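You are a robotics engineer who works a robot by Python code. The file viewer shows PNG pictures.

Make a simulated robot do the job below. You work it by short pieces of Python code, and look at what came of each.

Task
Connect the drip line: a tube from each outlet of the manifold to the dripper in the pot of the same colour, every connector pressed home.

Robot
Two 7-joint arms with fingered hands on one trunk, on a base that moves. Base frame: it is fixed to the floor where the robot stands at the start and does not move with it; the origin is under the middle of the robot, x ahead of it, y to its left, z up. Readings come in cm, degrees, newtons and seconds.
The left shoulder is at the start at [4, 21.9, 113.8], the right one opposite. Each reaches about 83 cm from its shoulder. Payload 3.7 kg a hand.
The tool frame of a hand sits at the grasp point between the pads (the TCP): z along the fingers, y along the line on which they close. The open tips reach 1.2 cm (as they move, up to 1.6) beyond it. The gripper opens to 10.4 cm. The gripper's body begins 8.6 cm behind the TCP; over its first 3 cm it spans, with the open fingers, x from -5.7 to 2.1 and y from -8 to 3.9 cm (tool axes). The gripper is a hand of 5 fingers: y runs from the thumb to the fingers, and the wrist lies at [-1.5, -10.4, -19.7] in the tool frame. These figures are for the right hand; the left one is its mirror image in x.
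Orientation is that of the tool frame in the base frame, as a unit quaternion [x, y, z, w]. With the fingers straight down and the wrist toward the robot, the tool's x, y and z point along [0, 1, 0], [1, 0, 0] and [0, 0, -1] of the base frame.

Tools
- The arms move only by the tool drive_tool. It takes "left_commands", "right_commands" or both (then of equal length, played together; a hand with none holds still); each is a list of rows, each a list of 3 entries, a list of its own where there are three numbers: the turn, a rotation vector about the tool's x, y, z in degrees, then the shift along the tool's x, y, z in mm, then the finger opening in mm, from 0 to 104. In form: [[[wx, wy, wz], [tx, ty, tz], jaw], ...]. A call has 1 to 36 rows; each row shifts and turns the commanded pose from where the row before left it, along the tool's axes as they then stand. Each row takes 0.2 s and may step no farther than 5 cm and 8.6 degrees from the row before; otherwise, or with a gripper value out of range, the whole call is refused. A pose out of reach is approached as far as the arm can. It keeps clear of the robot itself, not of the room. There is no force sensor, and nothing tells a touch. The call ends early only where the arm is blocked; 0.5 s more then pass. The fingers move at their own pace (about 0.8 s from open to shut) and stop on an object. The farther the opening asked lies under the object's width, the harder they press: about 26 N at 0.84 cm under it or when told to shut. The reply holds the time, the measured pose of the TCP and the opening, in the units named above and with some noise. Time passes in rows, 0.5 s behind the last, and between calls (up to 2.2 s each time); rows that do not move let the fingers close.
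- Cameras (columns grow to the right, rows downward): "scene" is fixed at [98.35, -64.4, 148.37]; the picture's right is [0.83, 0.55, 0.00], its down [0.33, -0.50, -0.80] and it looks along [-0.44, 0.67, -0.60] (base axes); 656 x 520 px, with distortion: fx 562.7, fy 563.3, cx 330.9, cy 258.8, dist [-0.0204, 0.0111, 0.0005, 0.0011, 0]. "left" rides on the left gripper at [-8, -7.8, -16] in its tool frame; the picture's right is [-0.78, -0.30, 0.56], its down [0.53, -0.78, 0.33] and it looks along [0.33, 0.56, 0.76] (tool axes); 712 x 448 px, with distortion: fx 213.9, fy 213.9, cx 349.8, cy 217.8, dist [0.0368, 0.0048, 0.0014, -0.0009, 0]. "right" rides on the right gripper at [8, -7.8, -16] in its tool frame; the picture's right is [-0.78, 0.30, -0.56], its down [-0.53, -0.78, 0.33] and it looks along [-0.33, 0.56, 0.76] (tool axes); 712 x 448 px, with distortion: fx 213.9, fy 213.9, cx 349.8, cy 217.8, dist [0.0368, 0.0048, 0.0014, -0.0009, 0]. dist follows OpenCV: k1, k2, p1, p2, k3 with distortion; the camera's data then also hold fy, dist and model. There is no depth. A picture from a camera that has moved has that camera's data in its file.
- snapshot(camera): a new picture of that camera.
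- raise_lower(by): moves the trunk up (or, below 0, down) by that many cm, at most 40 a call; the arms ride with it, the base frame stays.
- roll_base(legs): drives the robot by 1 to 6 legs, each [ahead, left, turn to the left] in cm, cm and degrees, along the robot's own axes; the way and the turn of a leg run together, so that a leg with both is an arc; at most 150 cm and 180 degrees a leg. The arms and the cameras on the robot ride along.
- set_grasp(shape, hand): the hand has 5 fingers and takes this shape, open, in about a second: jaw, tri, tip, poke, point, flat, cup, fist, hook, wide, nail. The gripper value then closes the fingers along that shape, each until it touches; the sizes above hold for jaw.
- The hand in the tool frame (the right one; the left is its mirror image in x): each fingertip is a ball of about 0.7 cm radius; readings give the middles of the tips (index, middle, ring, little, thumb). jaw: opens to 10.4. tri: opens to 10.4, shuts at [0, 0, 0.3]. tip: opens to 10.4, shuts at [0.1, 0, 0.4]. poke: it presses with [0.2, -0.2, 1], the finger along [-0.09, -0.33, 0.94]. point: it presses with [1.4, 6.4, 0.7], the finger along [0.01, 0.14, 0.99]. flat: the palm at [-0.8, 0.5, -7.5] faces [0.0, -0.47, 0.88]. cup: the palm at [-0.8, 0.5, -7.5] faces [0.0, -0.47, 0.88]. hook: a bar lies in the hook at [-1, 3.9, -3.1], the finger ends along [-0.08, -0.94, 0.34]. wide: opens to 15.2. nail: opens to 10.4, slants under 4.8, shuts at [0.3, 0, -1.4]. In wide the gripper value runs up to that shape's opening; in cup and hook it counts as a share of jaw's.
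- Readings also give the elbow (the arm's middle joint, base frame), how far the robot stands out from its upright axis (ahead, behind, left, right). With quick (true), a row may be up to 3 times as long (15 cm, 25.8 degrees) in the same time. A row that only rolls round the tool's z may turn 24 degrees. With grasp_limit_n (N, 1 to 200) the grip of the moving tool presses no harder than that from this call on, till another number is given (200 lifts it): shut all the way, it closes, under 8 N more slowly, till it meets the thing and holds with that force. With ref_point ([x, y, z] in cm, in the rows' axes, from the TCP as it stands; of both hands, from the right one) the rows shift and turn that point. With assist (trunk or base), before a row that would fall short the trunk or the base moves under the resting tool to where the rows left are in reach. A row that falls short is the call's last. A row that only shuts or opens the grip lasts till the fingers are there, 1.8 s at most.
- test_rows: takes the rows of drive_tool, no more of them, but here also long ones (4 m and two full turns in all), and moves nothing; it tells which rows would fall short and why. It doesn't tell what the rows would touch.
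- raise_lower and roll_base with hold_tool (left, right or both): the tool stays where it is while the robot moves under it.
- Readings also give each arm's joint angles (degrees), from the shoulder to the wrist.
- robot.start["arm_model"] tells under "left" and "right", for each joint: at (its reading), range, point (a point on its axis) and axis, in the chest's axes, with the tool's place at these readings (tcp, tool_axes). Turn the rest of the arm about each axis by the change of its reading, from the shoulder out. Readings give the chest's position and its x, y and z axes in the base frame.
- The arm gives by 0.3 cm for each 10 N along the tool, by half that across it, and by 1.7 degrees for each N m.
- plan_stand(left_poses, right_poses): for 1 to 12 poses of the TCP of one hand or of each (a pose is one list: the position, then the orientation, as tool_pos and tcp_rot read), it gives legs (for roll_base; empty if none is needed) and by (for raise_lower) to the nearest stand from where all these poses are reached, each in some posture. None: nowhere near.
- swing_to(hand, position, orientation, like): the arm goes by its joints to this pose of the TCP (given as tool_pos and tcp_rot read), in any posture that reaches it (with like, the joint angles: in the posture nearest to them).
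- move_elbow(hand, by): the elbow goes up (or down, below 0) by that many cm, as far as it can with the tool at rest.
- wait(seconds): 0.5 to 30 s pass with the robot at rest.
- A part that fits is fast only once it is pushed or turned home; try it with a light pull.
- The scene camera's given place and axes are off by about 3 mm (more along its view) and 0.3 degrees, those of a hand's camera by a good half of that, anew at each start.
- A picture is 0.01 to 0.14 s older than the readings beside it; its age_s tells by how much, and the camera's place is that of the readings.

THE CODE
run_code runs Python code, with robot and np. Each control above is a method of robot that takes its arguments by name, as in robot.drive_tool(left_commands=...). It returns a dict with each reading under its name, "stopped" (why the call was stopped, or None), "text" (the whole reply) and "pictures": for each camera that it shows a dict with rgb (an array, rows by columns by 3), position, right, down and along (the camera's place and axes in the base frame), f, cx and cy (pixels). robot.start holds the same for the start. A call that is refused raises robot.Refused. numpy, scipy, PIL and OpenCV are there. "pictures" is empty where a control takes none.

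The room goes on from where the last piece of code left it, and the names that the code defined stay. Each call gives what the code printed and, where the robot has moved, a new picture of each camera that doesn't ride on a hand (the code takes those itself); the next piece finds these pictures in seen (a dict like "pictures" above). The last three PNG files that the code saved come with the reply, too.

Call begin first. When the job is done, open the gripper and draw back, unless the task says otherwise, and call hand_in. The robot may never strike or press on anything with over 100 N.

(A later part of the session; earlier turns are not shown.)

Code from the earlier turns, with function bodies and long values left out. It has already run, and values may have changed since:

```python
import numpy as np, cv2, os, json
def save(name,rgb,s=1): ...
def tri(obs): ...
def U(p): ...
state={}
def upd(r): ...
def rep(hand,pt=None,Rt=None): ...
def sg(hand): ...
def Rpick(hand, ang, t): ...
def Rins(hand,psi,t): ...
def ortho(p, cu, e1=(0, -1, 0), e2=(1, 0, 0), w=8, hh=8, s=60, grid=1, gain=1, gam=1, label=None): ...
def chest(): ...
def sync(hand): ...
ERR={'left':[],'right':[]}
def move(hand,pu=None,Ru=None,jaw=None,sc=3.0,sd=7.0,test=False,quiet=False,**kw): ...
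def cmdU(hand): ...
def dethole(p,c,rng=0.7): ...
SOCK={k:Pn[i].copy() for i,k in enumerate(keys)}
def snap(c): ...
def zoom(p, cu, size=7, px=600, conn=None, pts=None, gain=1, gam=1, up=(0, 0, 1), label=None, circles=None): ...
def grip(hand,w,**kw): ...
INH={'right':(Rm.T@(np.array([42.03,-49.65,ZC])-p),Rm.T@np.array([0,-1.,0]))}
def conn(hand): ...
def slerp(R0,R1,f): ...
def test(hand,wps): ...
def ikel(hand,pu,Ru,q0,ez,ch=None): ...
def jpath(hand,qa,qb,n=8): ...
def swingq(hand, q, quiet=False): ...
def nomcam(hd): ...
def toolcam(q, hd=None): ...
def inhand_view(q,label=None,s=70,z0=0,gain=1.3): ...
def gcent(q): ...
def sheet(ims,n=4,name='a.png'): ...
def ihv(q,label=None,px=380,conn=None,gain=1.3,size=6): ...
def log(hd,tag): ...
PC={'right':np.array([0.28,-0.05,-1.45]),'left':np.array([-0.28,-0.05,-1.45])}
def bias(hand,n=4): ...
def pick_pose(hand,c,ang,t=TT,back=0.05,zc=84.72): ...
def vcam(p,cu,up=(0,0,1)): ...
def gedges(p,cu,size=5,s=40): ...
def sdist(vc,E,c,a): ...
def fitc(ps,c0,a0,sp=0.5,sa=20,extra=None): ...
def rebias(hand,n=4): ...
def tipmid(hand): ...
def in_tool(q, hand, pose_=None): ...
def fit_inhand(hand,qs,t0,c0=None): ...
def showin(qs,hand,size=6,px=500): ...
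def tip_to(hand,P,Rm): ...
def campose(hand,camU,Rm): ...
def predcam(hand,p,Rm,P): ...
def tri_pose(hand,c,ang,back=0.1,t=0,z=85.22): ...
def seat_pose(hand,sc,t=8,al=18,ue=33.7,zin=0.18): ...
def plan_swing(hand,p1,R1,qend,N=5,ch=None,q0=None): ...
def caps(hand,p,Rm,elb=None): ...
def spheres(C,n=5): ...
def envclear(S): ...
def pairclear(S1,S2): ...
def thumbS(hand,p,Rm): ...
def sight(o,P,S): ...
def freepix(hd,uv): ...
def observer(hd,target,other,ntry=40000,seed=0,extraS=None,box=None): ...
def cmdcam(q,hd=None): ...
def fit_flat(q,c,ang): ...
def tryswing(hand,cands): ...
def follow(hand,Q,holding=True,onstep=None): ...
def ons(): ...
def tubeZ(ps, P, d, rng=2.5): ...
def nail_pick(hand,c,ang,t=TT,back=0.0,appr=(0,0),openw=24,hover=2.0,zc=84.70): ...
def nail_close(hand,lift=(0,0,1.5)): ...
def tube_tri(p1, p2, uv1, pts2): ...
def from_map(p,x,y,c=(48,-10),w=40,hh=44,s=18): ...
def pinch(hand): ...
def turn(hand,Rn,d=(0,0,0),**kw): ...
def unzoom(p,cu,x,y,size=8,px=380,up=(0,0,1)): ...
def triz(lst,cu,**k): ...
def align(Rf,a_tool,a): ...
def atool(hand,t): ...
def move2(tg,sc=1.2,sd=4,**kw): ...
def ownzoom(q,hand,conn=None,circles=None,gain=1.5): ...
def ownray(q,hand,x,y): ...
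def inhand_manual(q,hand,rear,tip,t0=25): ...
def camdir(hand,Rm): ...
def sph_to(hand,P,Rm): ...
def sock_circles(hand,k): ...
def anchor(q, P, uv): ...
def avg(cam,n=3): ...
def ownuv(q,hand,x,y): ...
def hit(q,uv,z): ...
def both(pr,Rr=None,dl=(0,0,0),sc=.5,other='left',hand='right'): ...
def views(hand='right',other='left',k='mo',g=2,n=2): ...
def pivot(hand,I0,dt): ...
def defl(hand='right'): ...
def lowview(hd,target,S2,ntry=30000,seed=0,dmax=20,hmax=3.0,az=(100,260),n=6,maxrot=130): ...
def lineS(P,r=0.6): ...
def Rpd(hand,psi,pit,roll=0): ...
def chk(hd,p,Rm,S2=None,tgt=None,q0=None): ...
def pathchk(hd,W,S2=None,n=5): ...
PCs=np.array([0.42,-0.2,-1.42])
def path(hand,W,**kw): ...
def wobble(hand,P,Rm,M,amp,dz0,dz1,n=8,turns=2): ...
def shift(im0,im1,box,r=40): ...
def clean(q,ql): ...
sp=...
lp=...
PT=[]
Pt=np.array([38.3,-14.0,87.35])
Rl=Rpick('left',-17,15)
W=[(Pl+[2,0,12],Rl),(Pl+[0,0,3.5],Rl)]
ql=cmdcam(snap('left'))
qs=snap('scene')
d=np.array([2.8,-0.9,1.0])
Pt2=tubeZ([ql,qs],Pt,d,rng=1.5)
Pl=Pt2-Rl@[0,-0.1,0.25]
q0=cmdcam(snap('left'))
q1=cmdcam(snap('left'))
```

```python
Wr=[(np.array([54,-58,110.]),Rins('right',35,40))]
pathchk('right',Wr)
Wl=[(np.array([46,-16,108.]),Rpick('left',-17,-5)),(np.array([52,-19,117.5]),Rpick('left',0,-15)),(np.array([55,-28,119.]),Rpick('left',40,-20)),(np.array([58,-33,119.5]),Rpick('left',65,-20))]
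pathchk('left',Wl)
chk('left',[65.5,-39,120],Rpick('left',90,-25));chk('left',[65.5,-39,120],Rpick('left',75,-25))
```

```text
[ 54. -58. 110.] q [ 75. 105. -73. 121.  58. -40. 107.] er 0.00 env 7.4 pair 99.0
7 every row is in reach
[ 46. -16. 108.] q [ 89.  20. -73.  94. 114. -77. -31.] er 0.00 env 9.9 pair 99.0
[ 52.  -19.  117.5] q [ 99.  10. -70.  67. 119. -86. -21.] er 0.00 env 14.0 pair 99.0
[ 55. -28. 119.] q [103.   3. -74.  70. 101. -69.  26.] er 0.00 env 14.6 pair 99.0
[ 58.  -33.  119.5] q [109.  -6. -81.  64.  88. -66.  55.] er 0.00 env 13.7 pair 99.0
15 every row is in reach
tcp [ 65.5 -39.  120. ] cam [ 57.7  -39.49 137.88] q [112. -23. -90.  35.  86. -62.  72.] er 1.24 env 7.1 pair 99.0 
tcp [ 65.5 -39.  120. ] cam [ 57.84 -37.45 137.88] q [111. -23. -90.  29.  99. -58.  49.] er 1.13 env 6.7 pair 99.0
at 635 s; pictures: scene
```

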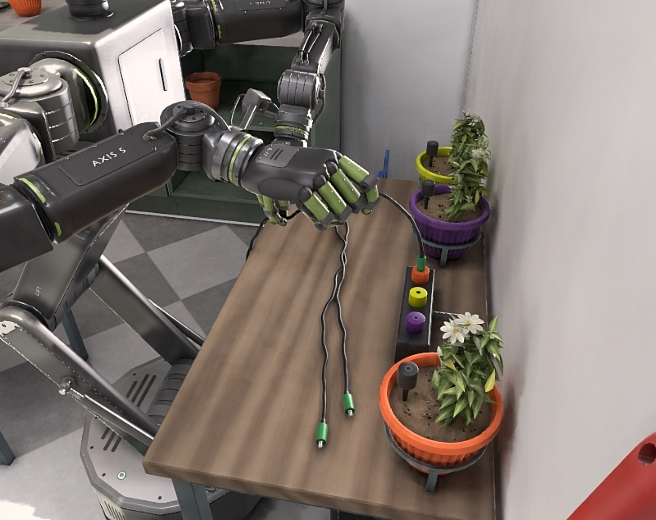

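```python
move('right',*Wr[0],sc=3)
SS=[]
for p_,R_ in Wl:
    move('left',p_,R_,sc=1.6,sd=4);upd(robot.wait(seconds=0.5));SS.append(snap('scene')['rgb'])
save('a.png',np.vstack([np.hstack(SS[:2]),np.hstack(SS[2:])]))
qr=cmdcam(snap('right'));ql=cmdcam(snap('left'));save('b.png',np.vstack([ql['rgb'],qr['rgb']]),1.5)
```

```text
right U=[ 54.2  -58.31 110.19] w=3.23 q=[81.6, 104.9, -77.5, 120.4, 60.1, -41.7, 103.7] elb=[  6.14 -64.7  120.44] err=[ 0.2  -0.31  0.19] [0.11 0.2  0.03]
left U=[ 46.14 -15.97 107.84] w=0.0 q=[101.1, 22.4, -88.7, 94.7, 126.3, -66.9, -37.0] elb=[ 41.53  20.33 124.59] err=[ 0.14  0.03 -0.16] [-0.02  0.18 -0.03]
left U=[ 52.23 -19.14 117.28] w=0.0 q=[107.6, 11.8, -85.6, 68.0, 133.6, -77.7, -26.3] elb=[ 42.22  14.71 128.52] err=[ 0.23 -0.14 -0.22] [0.03 0.13 0.05]
left U=[ 55.26 -28.19 118.83] w=0.0 q=[117.9, 4.7, -97.9, 69.8, 126.3, -54.0, 18.4] elb=[ 40.61  11.17 133.73] err=[ 0.26 -0.19 -0.17] [0.09 0.02 0.07]
left U=[ 58.17 -33.18 119.5 ] w=0.0 q=[124.7, -6.3, -105.8, 63.8, 116.1, -50.2, 51.2] elb=[ 38.2    4.88 136.8 ] err=[ 0.17 -0.18  0.  ] [ 0.32 -0.   -0.08]
at 649 s; pictures: scene, a.png, b.png
```

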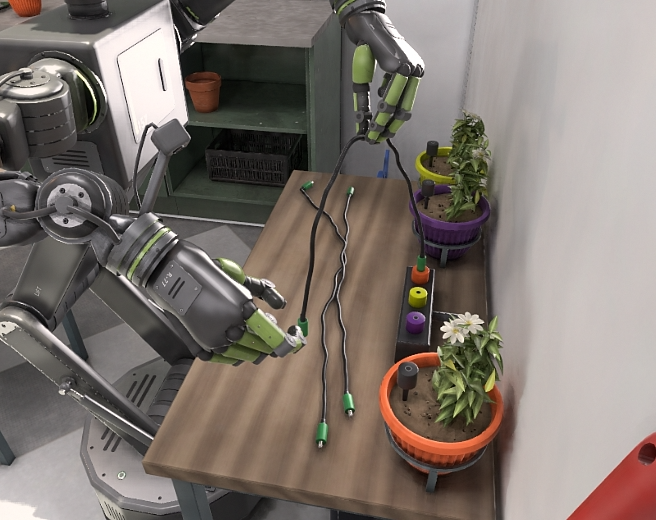

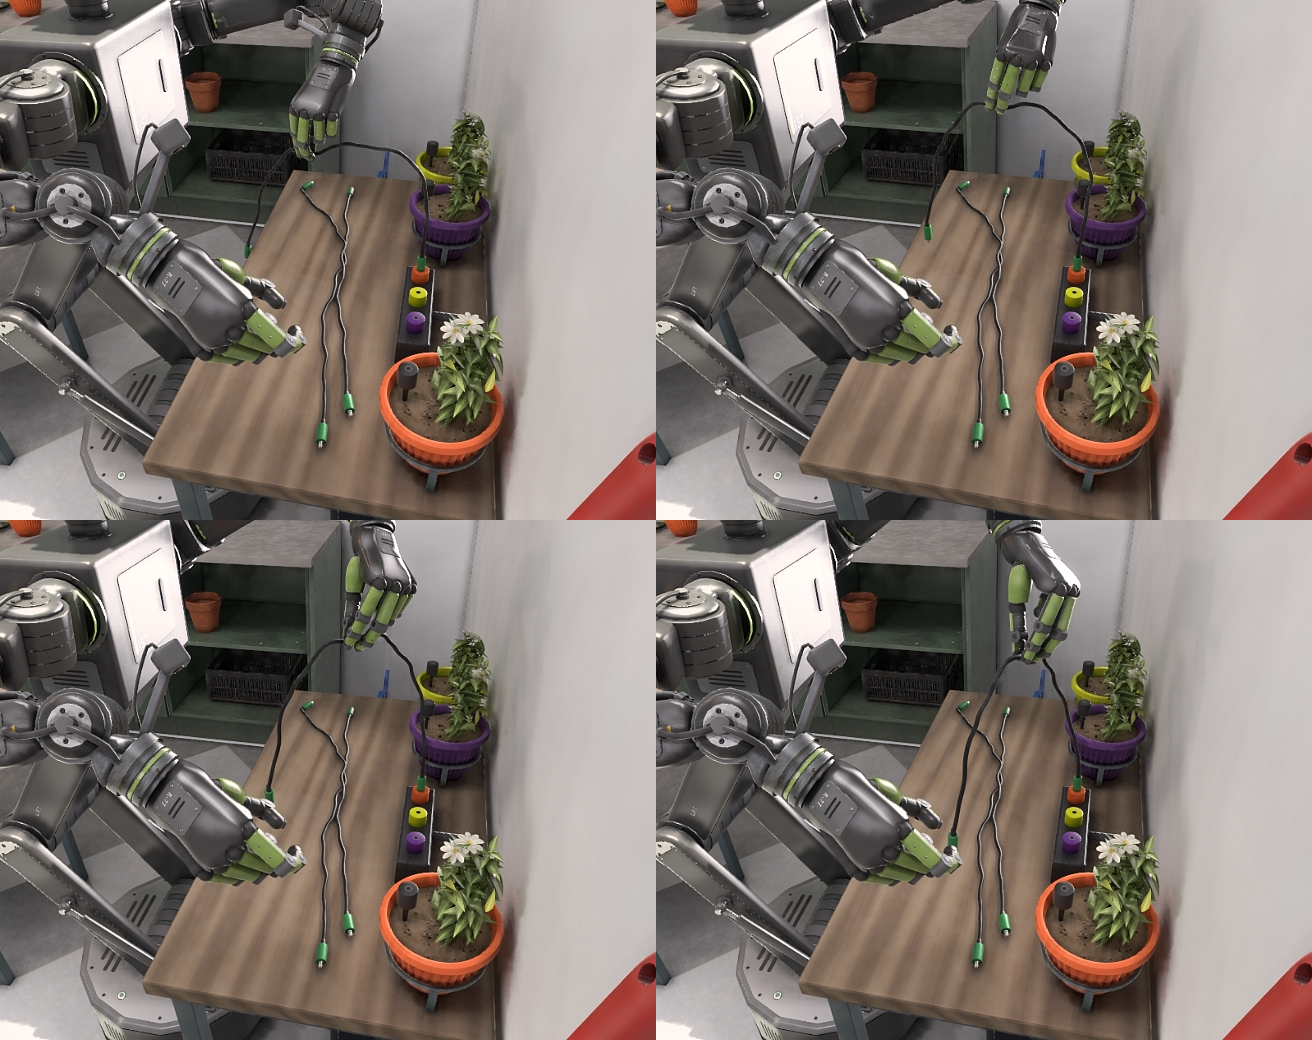

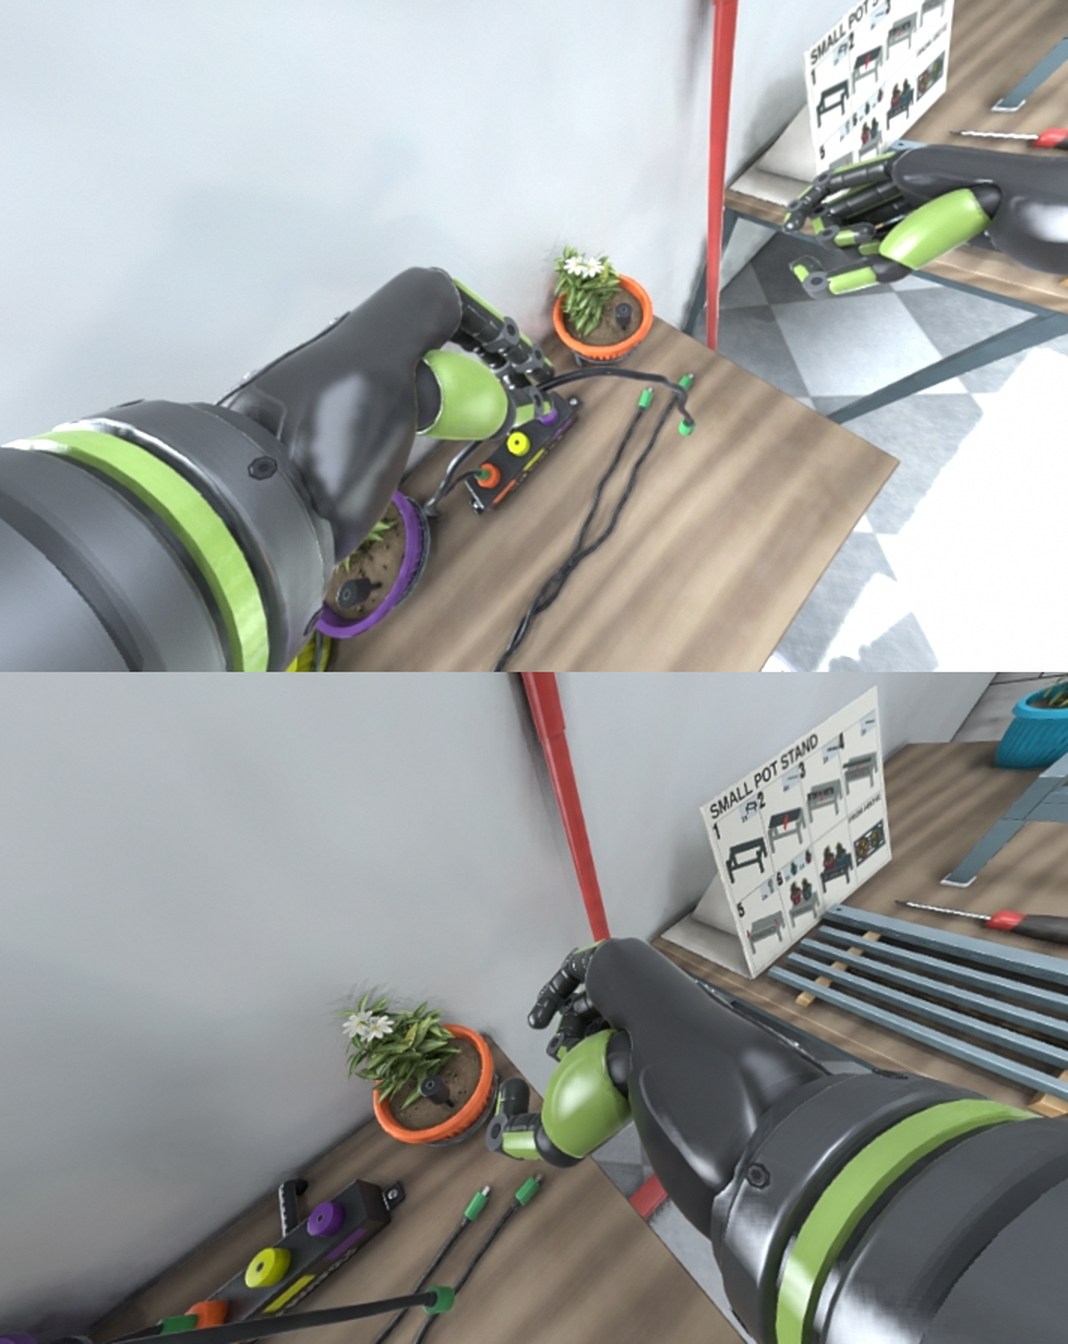

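```python
pl,Rl=cmdU('left');pr,Rr_=cmdU('right')
r=upd(robot.roll_base(legs=[[0,-14,0]],hold_tool='both'));print(r['text'][:300])
sync('left');sync('right');ERR['left']=[];ERR['right']=[]
print(chest()[0]);rep('left');rep('right')
Wl=[(np.array([62,-37,120.]),Rpick('left',80,-28))]
pathchk('left',Wl+[(np.array([66,-40,120.]),Rpick('left',90,-28))])
```

```text
clock: 653.4
left_tool_pos: [66.57, -8.01, 119.54]
left_tcp_rot: [0.709, 0.684, -0.128, 0.117]
left_width: 0.0
left_shape: tri
left_fingertips: [[-0.97, 0.49, 0.51], [0.75, 0.38, 0.6], [2.52, -0.49, -6.58], [3.74, -0.63, -7.12], [0.05, -0.99, 0.58]]
left_joint angles: [127.4, 17.7, -107.6, 86.0, 114
[  8.28 -26.36 118.94]
left U=[ 58.15 -33.38 119.54] w=0.0 q=[127.4, 17.7, -107.6, 86.0, 114.9, -48.7, 47.8] elb=[ 36.91   3.64 137.41]
right U=[ 54.28 -58.54 110.15] w=3.23 q=[82.1, 90.3, -74.8, 139.0, 42.4, -66.4, 131.4] elb=[ 14.26 -79.5  119.24]
[ 62. -37. 120.] q [106.  13. -80.  79.  83. -66.  71.] er 0.00 env 10.3 pair 99.0
[ 66. -40. 120.] q [107.   3. -81.  66.  76. -68.  77.] er 0.00 env 6.6 pair 99.0
5 every row is in reach
at 654 s; pictures: scene
```

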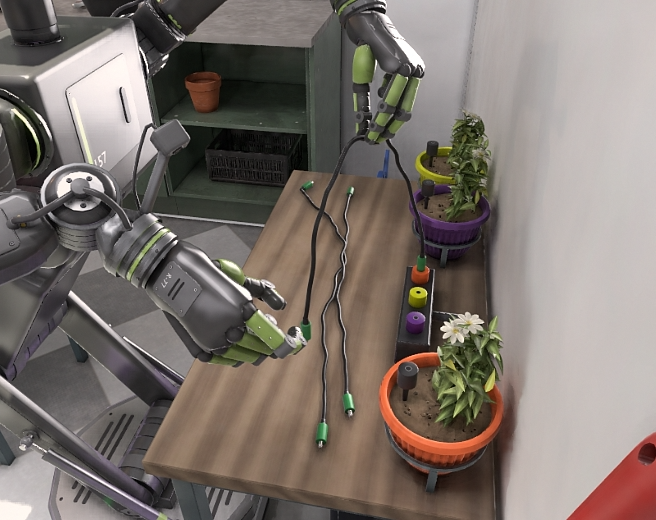

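```python
r=upd(robot.roll_base(legs=[[-7,0,0]],hold_tool='both'))
sync('left');sync('right');ERR['left']=[];ERR['right']=[]
print(chest()[0]);rep('right')
Wl=[(np.array([62,-37,120.5]),Rpick('left',80,-32))]
pathchk('left',Wl+[(np.array([66,-40,120.]),Rpick('left',90,-32))])
move('right',[54,-62,108],Rins('right',35,35),sc=2)
move('left',*Wl[0],sc=1.2,sd=4);upd(robot.wait(seconds=2))
qs=snap('scene');qr=cmdcam(snap('right'));ql=cmdcam(snap('left'));save('b.png',np.vstack([ql['rgb'],qr['rgb']]),1.5)
```

```text
[  1.46 -26.39 119.  ]
right U=[ 54.31 -58.5  110.12] w=3.23 q=[81.0, 79.0, -73.9, 125.4, 41.4, -65.7, 127.9] elb=[ 13.39 -78.47 118.26]
[ 62.  -37.  120.5] q [103.   7. -76.  59.  86. -63.  55.] er 0.00 env 10.3 pair 99.0
[ 66. -40. 120.] q [104.  -5. -77.  42.  79. -62.  60.] er 0.00 env 6.6 pair 99.0
5 every row is in reach
right U=[ 54.06 -61.99 107.86] w=3.23 q=[75.0, 86.3, -76.0, 124.0, 34.5, -51.2, 133.2] elb=[  9.54 -79.56 118.38] err=[ 0.06  0.01 -0.14] [0.36 0.14 0.07]
left U=[ 61.83 -36.98 120.47] w=0.0 q=[118.3, 6.7, -105.8, 60.1, 114.5, -47.0, 53.4] elb=[ 33.24  -2.31 133.82] err=[-0.17  0.02 -0.03] [ 0.07 -0.15  0.13]
at 661 s; pictures: scene, b.png
```

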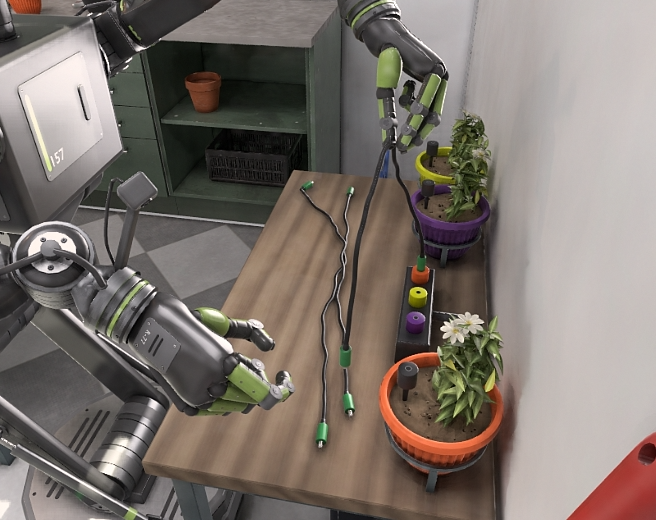

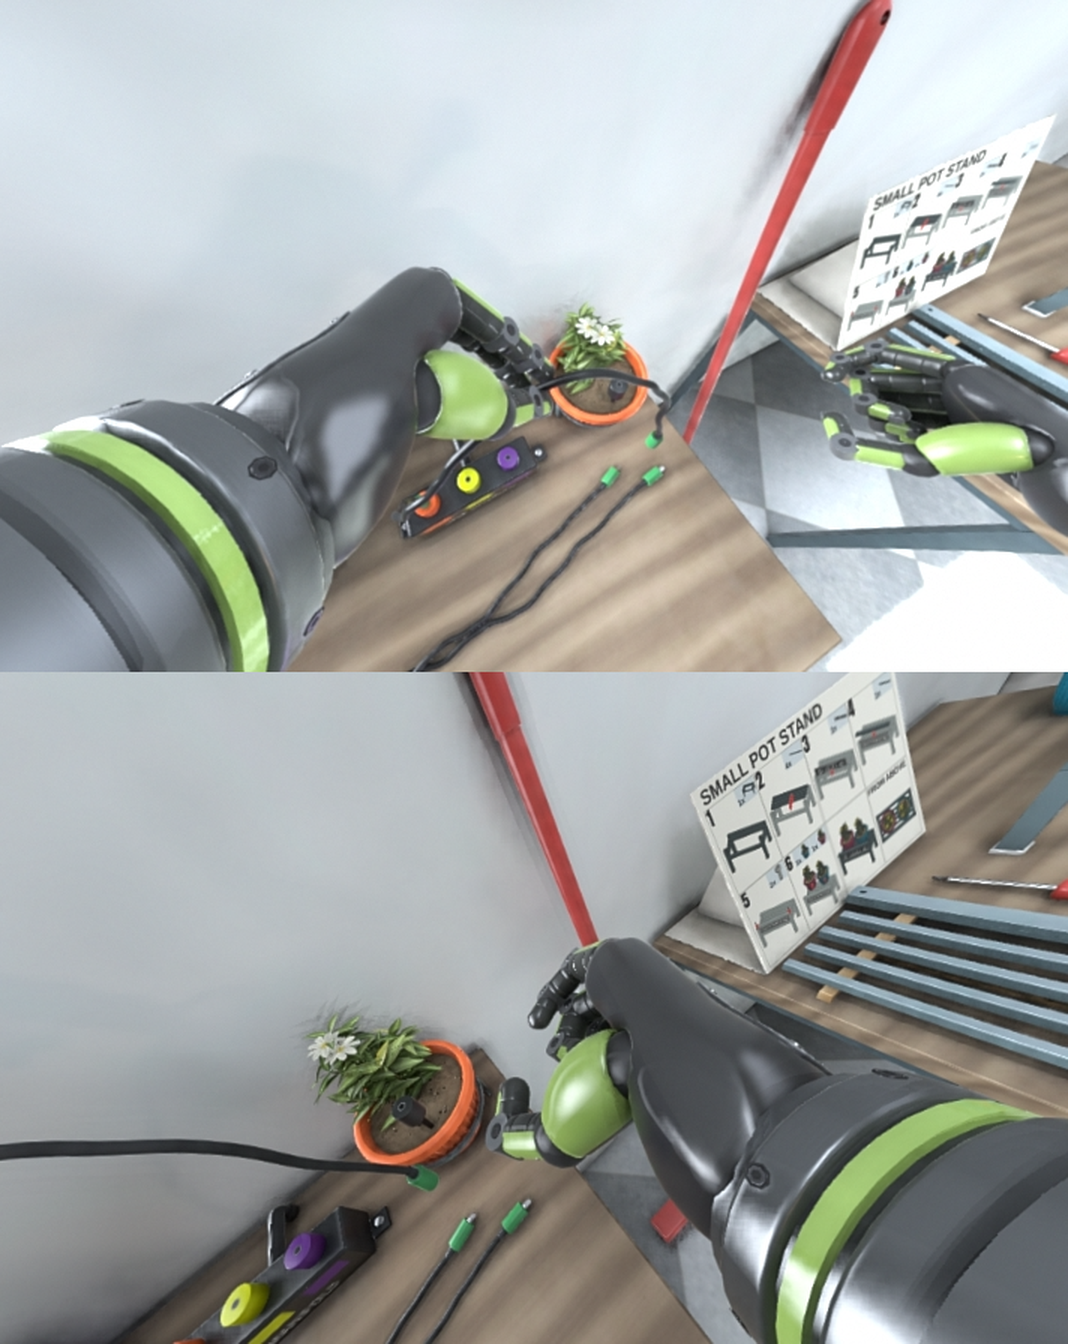

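```python
qs=avg('scene',3);qr=avg('right',2);ql=avg('left',2)
X,e=tri([(qs,345.5,357),(qr,423/1.5,(1178-672)/1.5),(ql,653/1.5,440/1.5)]);c0=U(X);print(c0,e)
c,a=fitc([qs,qr,ql],c0,[0,0,-1.]);print(c,a)
save('a.png',np.hstack([zoom(x,c,size=6,px=480,conn=(c,a),gain=1.4) for x in (qs,qr,ql)]))
```

```text
[ 58.25 -50.65  97.98] [0.04, 0.09, 0.13]
[ 58.28 -50.74  98.15] [ 0.04  0.05 -1.  ]
at 661 s; pictures: a.png
```

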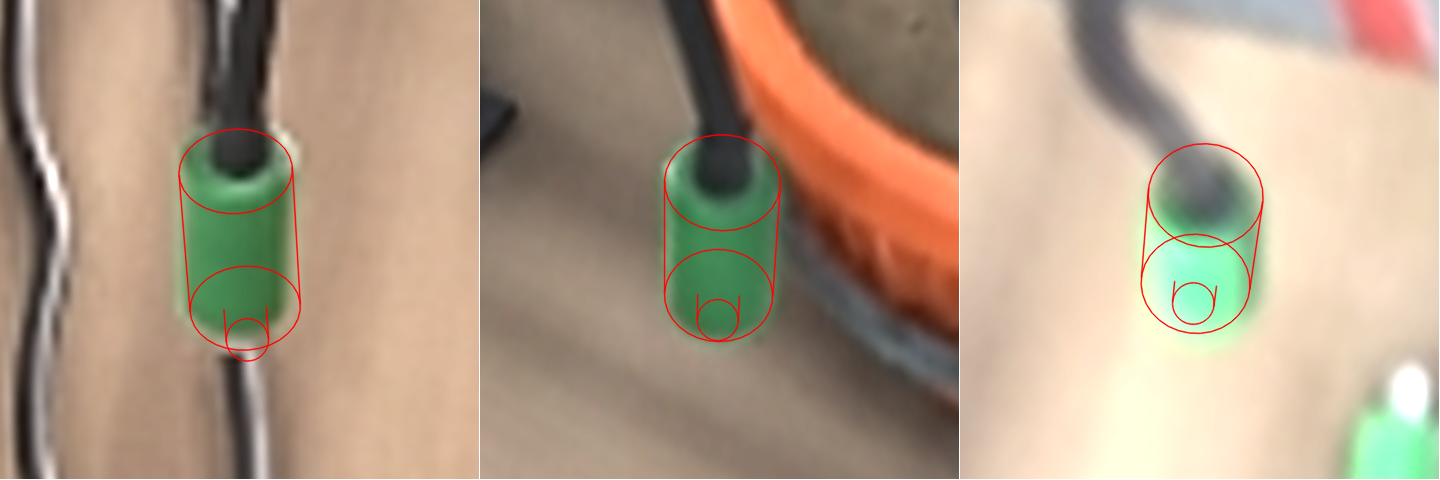

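```python
cD=np.array([58.25,-50.7,98.15])
pl,Rl=cmdU('left');plf=np.array([67,-37,121.]);Rlf=Rpick('left',88,-32)
SL0=spheres(caps('left',pl,Rl,U(state['left_elbow'])));SL1=spheres(caps('left',plf,Rlf,U(state['left_elbow'])))
for psi in (-30,-20,-10,30):
    Rm=Rins('right',psi,22)
    print(psi);q=chk('right',cD+[0,0,.35]-Rm@PCs,Rm,SL0);chk('right',SOCK['do']+[0,0,1.65]-Rm@PCs,Rm,SL1,q0=q);chk('right',SOCK['do']+[0,0,3.9]-Rm@PCs,Rm,SL1,q0=q)
```

```text
-30
tcp [ 59.15 -51.45  97.58] cam [ 52.8  -38.78 110.99] q [  36.    4.  -34.   84.  -55. -111.  149.] er 0.00 env 2.8 pair 8.4 
tcp [ 66.78 -51.99  98.92] cam [ 60.42 -39.32 112.33] q [ 46.  -5. -22.  62. -61. -97. 151.] er 0.00 env -3.5 pair 6.1 
tcp [ 66.78 -51.99 101.17] cam [ 60.42 -39.32 114.58] q [ 47.  -6. -21.  64. -62. -98. 148.] er 0.00 env -1.5 pair 4.5 
-20
tcp [ 59.27 -51.28  97.58] cam [ 50.81 -39.91 110.99] q [  33.   10.  -37.   93.  -49. -106.  146.] er 0.00 env 2.8 pair 10.1 
tcp [ 66.89 -51.83  98.92] cam [ 58.44 -40.45 112.33] q [ 40.  -0. -24.  74. -56. -91. 144.] er 0.00 env -3.5 pair 7.7 
tcp [ 66.89 -51.83 101.17] cam [ 58.44 -40.45 114.58] q [ 42.  -1. -24.  76. -56. -93. 141.] er 0.00 env -1.5 pair 6.3 
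-10
tcp [ 59.36 -51.1   97.58] cam [ 49.05 -41.36 110.99] q [  31.   18.  -40.  101.  -40. -101.  146.] er 0.00 env 2.7 pair 11.8 
tcp [ 66.98 -51.64  98.92] cam [ 56.67 -41.9  112.33] q [ 37.   5. -26.  83. -48. -86. 139.] er 0.00 env -3.5 pair 9.5 
tcp [ 66.98 -51.64 101.17] cam [ 56.67 -41.9  114.58] q [ 38.   5. -25.  85. -47. -87. 136.] er 0.00 env -1.5 pair 8.2 
30
tcp [ 59.35 -50.29  97.58] cam [ 45.2  -49.46 110.99] q [ 30.  50. -46. 115. -10. -62. 149.] er 0.00 env 2.0 pair 18.5 
tcp [ 66.98 -50.83  98.92] cam [ 52.82 -50.   112.33] q [ 32.  36. -33.  99.  -6. -54. 129.] er 0.00 env -3.6 pair 16.5 
tcp [ 66.98 -50.83 101.17] cam [ 52.82 -50.   114.58] q [ 35.  37. -33. 101.  -3. -57. 128.] er 0.00 env -2.2 pair 15.7
at 661 s; pictures: none, as the robot has not moved
```

```python
Rg=Rins('right',-10,22);hdg=np.array([np.cos(np.radians(-10)),np.sin(np.radians(-10)),0])
Pg=cD+[0,0,.35]-Rg@PCs
W=[(np.array([52,-57,102.]),Rins('right',10,28)),(Pg-hdg*5+[0,0,0.5],Rg),(Pg-hdg*2.2,Rg)]
pathchk('right',W,SL0)
for p_,R_ in W: move('right',p_,R_,sc=1.5)
rebias('right',3)
qs=avg('scene',2);qr=avg('right',2)
c,a=fitc([qs,qr],cD,[0,0,-1.]);print(c,a)
save('a.png',np.hstack([zoom(x,c,size=7,px=600,conn=(c,a),gain=1.4) for x in (qs,qr)]))
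```

```text
[ 52. -57. 102.] q [ 14.  33. -16. 132. -16. -91. 122.] er 0.00 env 12.2 pair 21.3
[ 54.43 -50.23  98.08] q [ 14.  -2. -21. 112. -62. -86. 127.] er 0.00 env 7.4 pair 15.3
[ 57.19 -50.72  97.58] q [ 18.  -1. -20. 106. -60. -85. 130.] er 0.00 env 4.6 pair 13.4
8 every row is in reach
right U=[ 51.98 -57.08 101.99] w=3.23 q=[63.5, 65.7, -80.8, 132.8, 4.5, -95.6, 168.4] elb=[ 19.21 -76.15 112.61] err=[-0.02 -0.08 -0.01] [0.05 0.08 0.1 ]
right U=[ 54.38 -50.26  98.06] w=3.23 q=[35.3, 27.2, -53.7, 113.2, -32.7, -115.4, 153.1] elb=[ 22.87 -60.9   96.1 ] err=[-0.05 -0.03 -0.02] [-0.03  0.25  0.09]
right U=[ 57.19 -50.76  97.43] w=3.23 q=[32.7, 22.9, -46.4, 107.1, -36.4, -107.6, 149.2] elb=[ 22.47 -59.17  94.84] err=[ 0.   -0.05 -0.15] [0.03 0.24 0.4 ]
[ 58.55 -51.03  98.35] [-0.04  0.04 -1.  ]
at 666 s; pictures: scene, a.png
```

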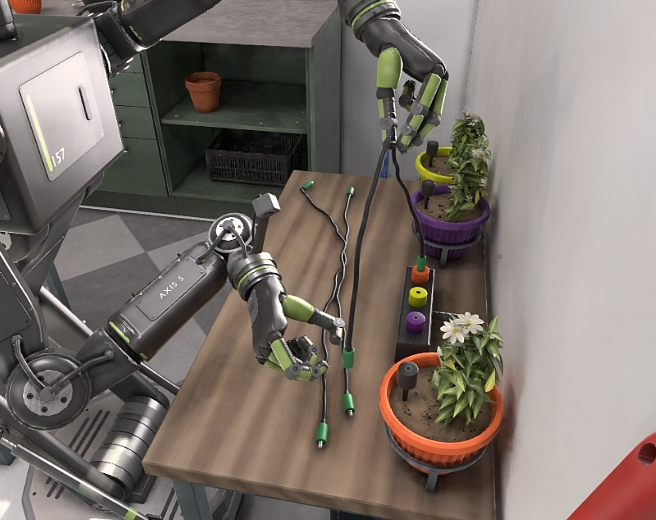

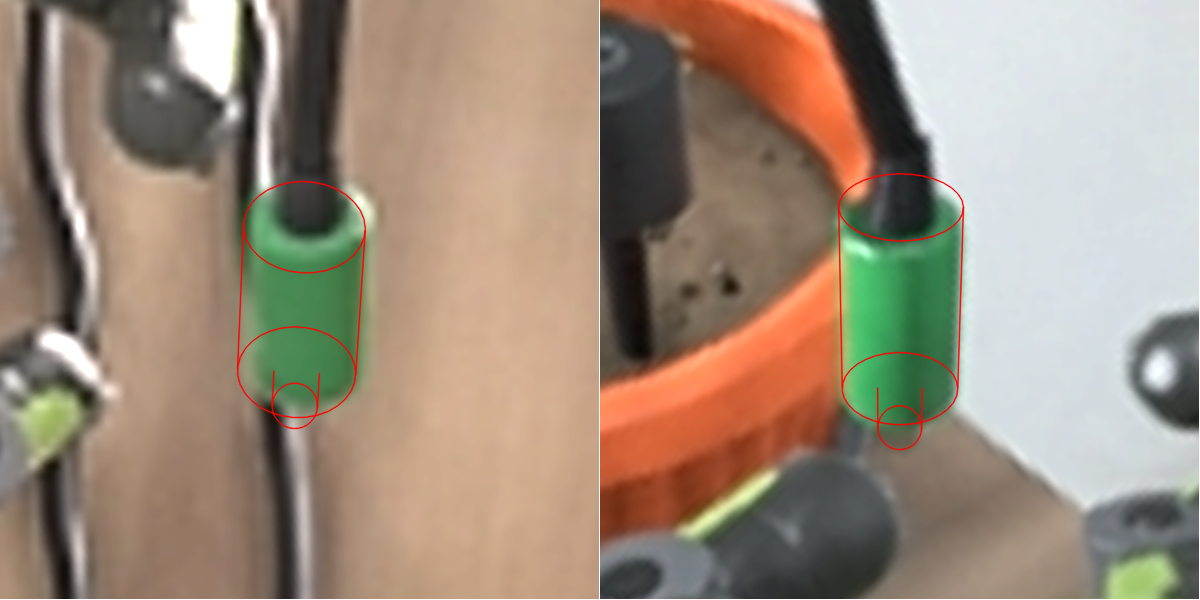

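```python
for i in range(3):
    upd(robot.wait(seconds=1.3));qs=snap('scene');qr=cmdcam(snap('right'));c,a=fitc([qs,qr],c,[0,0,-1.]);print(c,a)
Pg=c+[0.06,0,.2]-Rg@PCs
move('right',Pg,Rg,sc=.7)
qs=snap('scene');qr=cmdcam(snap('right'))
INH['right']=(Rg.T@(c-Pg),Rg.T@a)
save('a.png',np.hstack([ownzoom(qr,'right',conn=INH['right'],gain=1.6),zoom(qs,c,size=8,px=720,conn=(c,a),gain=1.4)]));print(INH['right'])
```

```text
[ 58.55 -51.02  98.35] [-0.01  0.03 -1.  ]
[ 58.56 -51.04  98.32] [-0.01  0.02 -1.  ]
[ 58.56 -51.03  98.33] [-0.01  0.02 -1.  ]
right U=[ 59.73 -51.32  97.67] w=3.23 q=[31.7, 18.5, -39.8, 101.9, -39.7, -101.4, 145.9] elb=[ 22.58 -56.74  93.72] err=[0.   0.11 0.06] [ 0.23 -0.09 -0.23]
(array([ 0.21, -0.19, -1.4 ]), array([-0.93, -0.02,  0.36]))
at 671 s; pictures: scene, a.png
```

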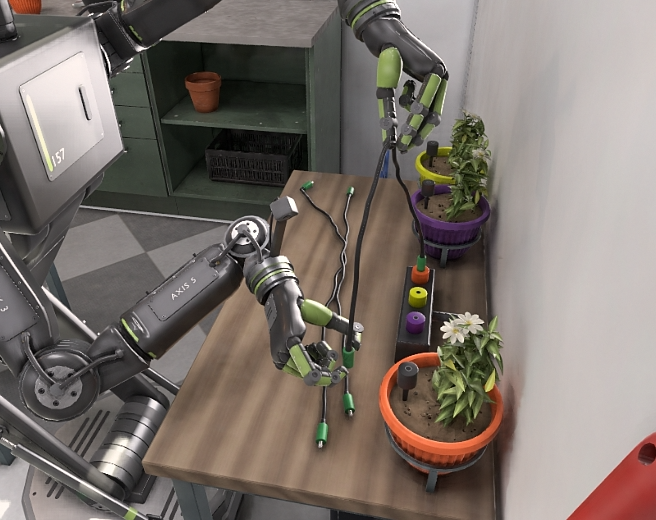

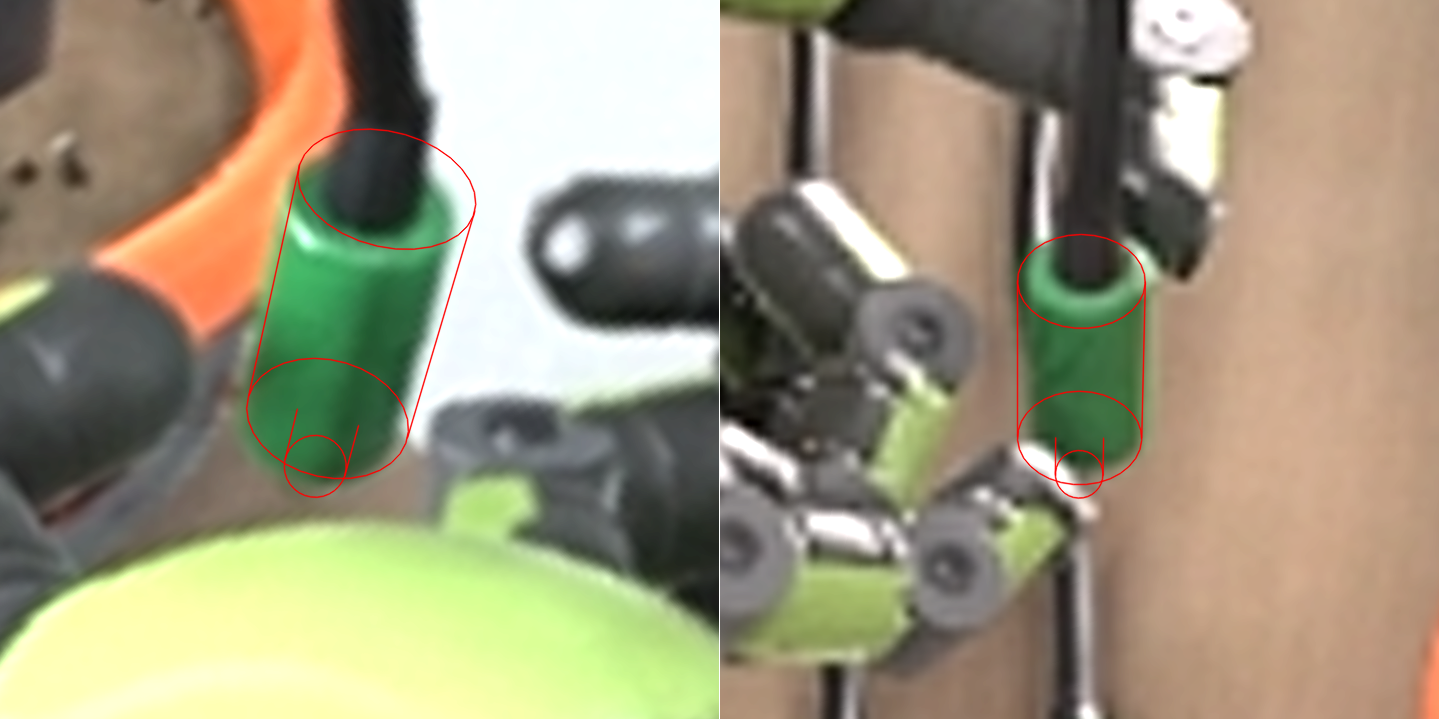

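```python
move('right',Pg-Rg[:,1]*0.08+[0,0,-0.05],Rg,sc=.3,quiet=True)
grip('right',0,grasp_limit_n=5);upd(robot.wait(seconds=0.7));grip('right',0,grasp_limit_n=200);upd(robot.wait(seconds=0.5))
qs=avg('scene',2);qr=avg('right',2)
c,a=fitc([qs,qr],c,[0,0,-1.]);p,Rm=cmdU('right')
INH['right']=(Rm.T@(c-p),Rm.T@a);print(INH['right'],state['right_width'],state['left_width'])
save('a.png',np.hstack([ownzoom(qr,'right',conn=INH['right'],gain=1.6),zoom(qs,c,size=8,px=720,conn=(c,a),gain=1.4)]))
```

```text
right w 0.81 [[0.47, 0.92, -1.38], [-0.86, -0.29, -5.22], [0.36, -1.4, -1.5]]
right w 0.73 [[0.38, 0.89, -1.34], [-0.77, -0.33, -5.71], [0.32, -1.29, -1.66]]
(array([ 0.28, -0.1 , -1.45]), array([-0.94, -0.03,  0.34])) 0.67 0.0
at 675 s; pictures: scene, a.png
```

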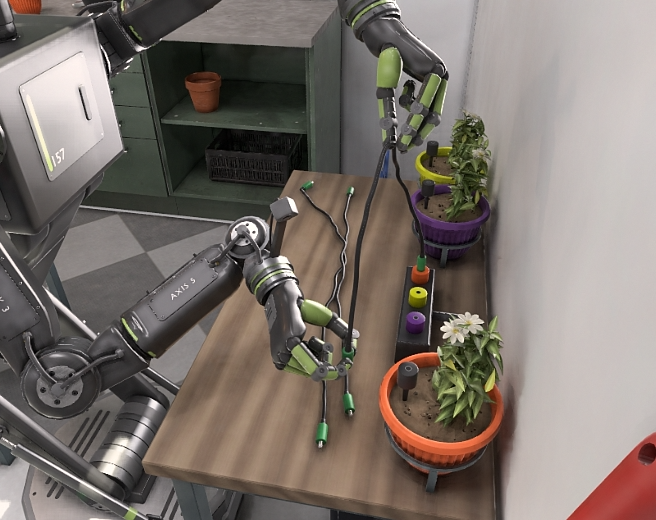

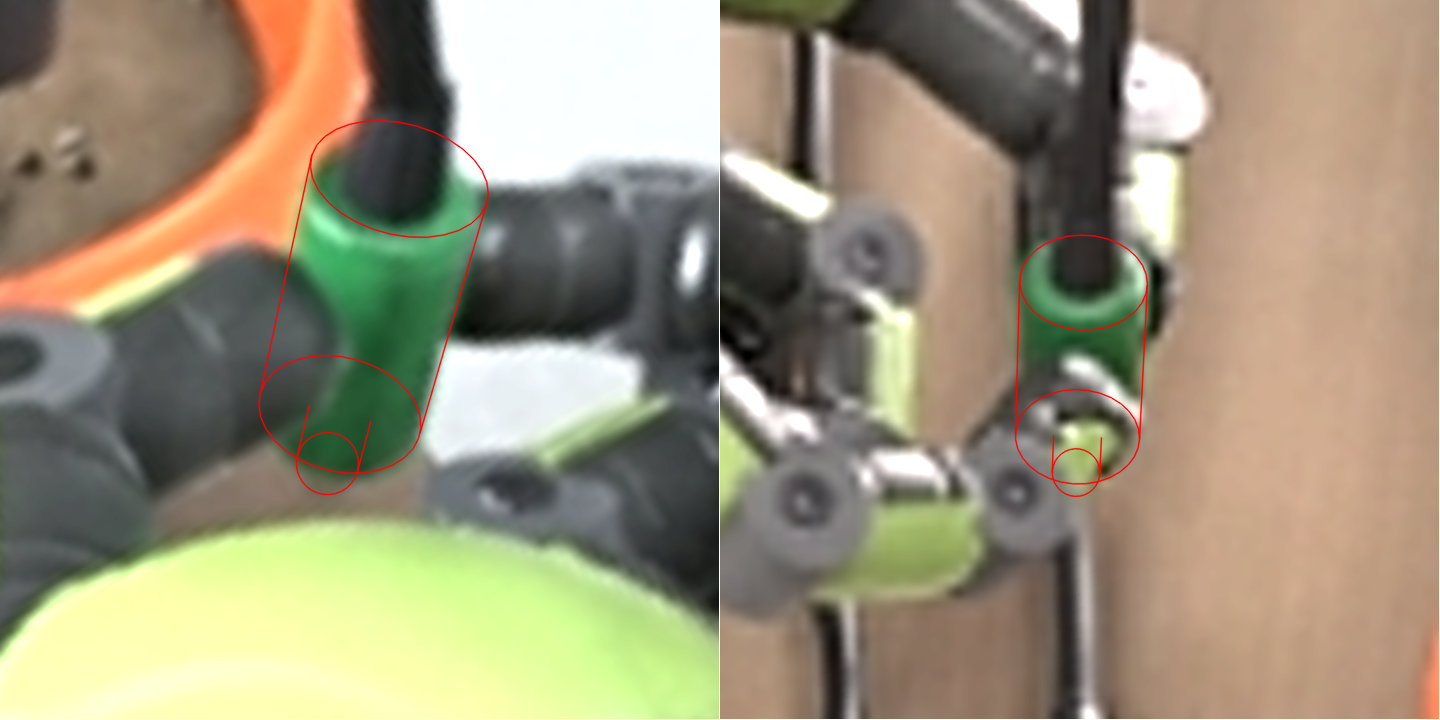

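```python
INH['right']=(np.array([0.16,-0.15,-1.42]),atool('right',20.5))
Rd=Rins('right',-20,21)
H=SOCK['do'].copy()
pr,_=cmdU('right');pl,Rl=cmdU('left')
move2({'right':(pr+[1,0,3.8],Rins('right',-15,21)),'left':(pl+[1,0,0.8],Rpick('left',83,-34))},sc=.8)
Ph=sph_to('right',H+camdir('right',Rd)*2.0,Rd);print(Ph,camdir('right',Rd))
move2({'right':(Ph+[0,0,0.6],Rd),'left':(np.array([66,-37,121.3]),Rpick('left',88,-34))},sc=.8)
move('right',Ph+[0,0.5,0.3],Rd,sc=.4)
def views2(hand,k,g=1.8,n=2,other=None,gam=1):
    q=avg(hand,n);qs=avg('scene',n);cw,aw=conn(hand);ci=[(SOCK[k],np.array([0,0,1.]),.31),(SOCK[k],np.array([0,0,1.]),1.36 if k[0]=='m' else 1.1)]
    o=[ownzoom(q,hand,conn=INH[hand],circles=sock_circles(hand,k),gain=g),zoom(qs,SOCK[k]+[0,0,1.3],size=7,px=720,gain=1.5,conn=(cw,aw),circles=ci)]
    return q,qs,np.hstack(o)
q1,qs1,im1=views2('right','do');save('a.png',im1)
ql=avg('left',2);save('b.png',np.hstack([ownzoom(q1,'right',gain=3),zoom(ql,SOCK['do']+[0,0,1.3],size=10,px=720)]))
```

```text
right U=[ 60.73 -51.16 101.39] w=0.67 q=[34.4, 11.1, -34.2, 98.7, -47.2, -102.5, 139.7] elb=[ 24.28 -52.95  94.  ] err=[-0.01  0.19  0.03] [-0.06 -0.42 -0.01]
left U=[ 62.93 -37.04 121.17] w=0.0 q=[118.3, 6.0, -105.9, 58.4, 114.0, -46.2, 56.4] elb=[ 33.41  -2.5  133.56] err=[-0.07 -0.04 -0.13] [-0.09 -0.15  0.12]
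[ 66.26 -50.71 100.94] [-0.38  0.55  0.74]
right U=[ 66.17 -50.62 101.57] w=0.62 q=[43.7, 4.2, -32.7, 79.0, -49.0, -99.6, 144.9] elb=[ 28.49 -49.08  97.44] err=[-0.09  0.09  0.03] [-0.06 -0.12  0.05]
left U=[ 65.89 -37.21 121.37] w=0.0 q=[116.7, 1.5, -106.3, 49.0, 113.2, -48.3, 57.0] elb=[ 33.78  -5.09 132.87] err=[-0.11 -0.21  0.07] [ 0.04 -0.02  0.13]
right U=[ 66.13 -50.19 101.41] w=0.65 q=[43.5, 3.6, -33.0, 78.5, -49.4, -99.7, 145.4] elb=[ 28.41 -48.76  97.23] err=[-0.13  0.02  0.17] [-0.03 -0.13  0.21]
at 680 s; pictures: scene, a.png, b.png
```

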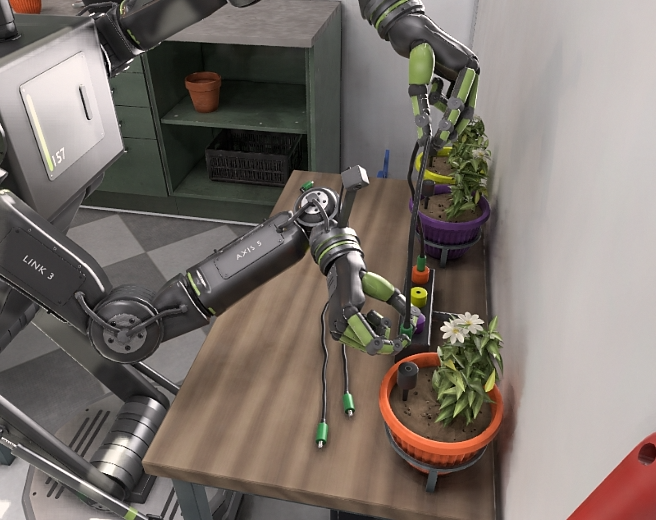

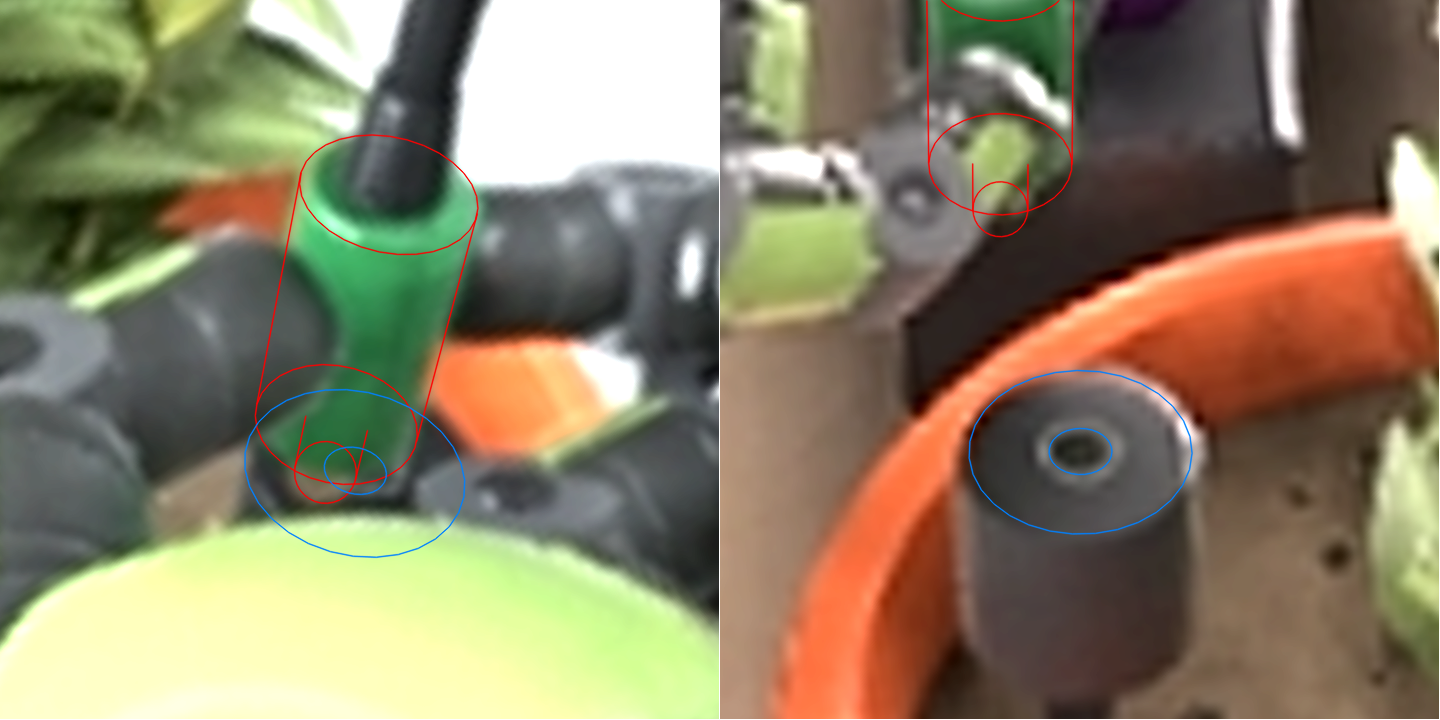

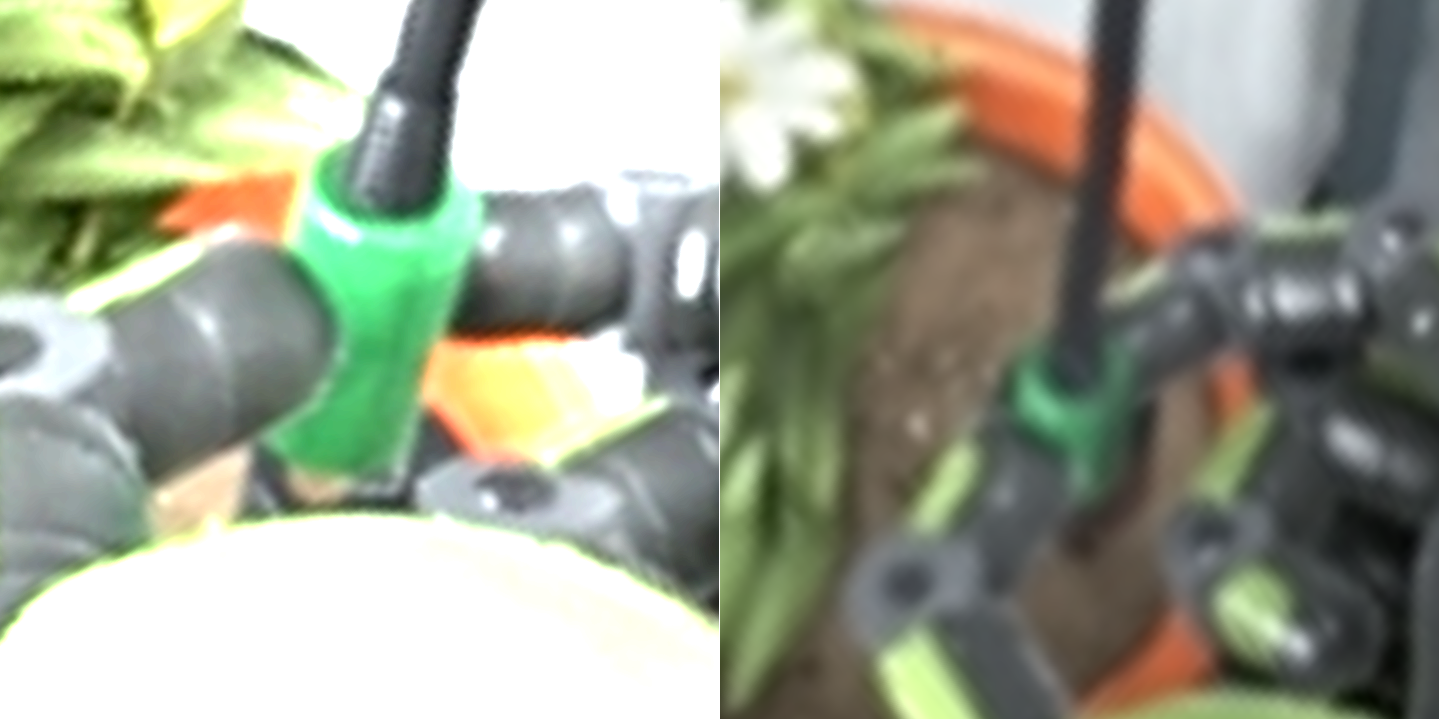

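```python
def EE(hand,Rm):
    tc=toolcam(q1);o,d,D,e1,e2=vcam(tc,PC[hand]+atool(hand,20)*0.7,(sg(hand),0,0));return Rm@e1,Rm@e2
E1,E2=EE('right',Rd);print(E1,E2)
p,_=cmdU('right');P1=p-1.45*E1-0.75*E2;P1=P1+camdir('right',Rd)*(p[2]-0.2-P1[2])/camdir('right',Rd)[2];print(P1)
move('right',P1,Rd,sc=.5)
q1,qs1,im1=views2('right','do',g=2.5);save('a.png',im1)
def holefix(q,k,rng=0.4):
    uv,sc_,P=dethole(q,SOCK[k],rng);print('hole',P-SOCK[k],'score %.0f'%sc_);return P
He=holefix(q1,'do');holefix(qs1,'do')
save('b.png',ortho(q1,SOCK['do'],w=3,hh=3,s=150,gain=2.5,grid=0.5))
```

```text
[-0.71 -0.68  0.17] [ 0.57 -0.43  0.7 ]
[ 66.57 -48.48 101.04]
right U=[ 66.53 -48.46 101.13] w=0.65 q=[44.9, 1.9, -34.7, 75.7, -49.4, -100.6, 147.1] elb=[ 28.8  -47.52  97.74] err=[-0.03  0.02  0.09] [-0.06 -0.12  0.05]
hole [-0.03 -0.05  0.  ] score 24
hole [-0.01  0.01  0.  ] score 52
at 681 s; pictures: scene, a.png, b.png
```

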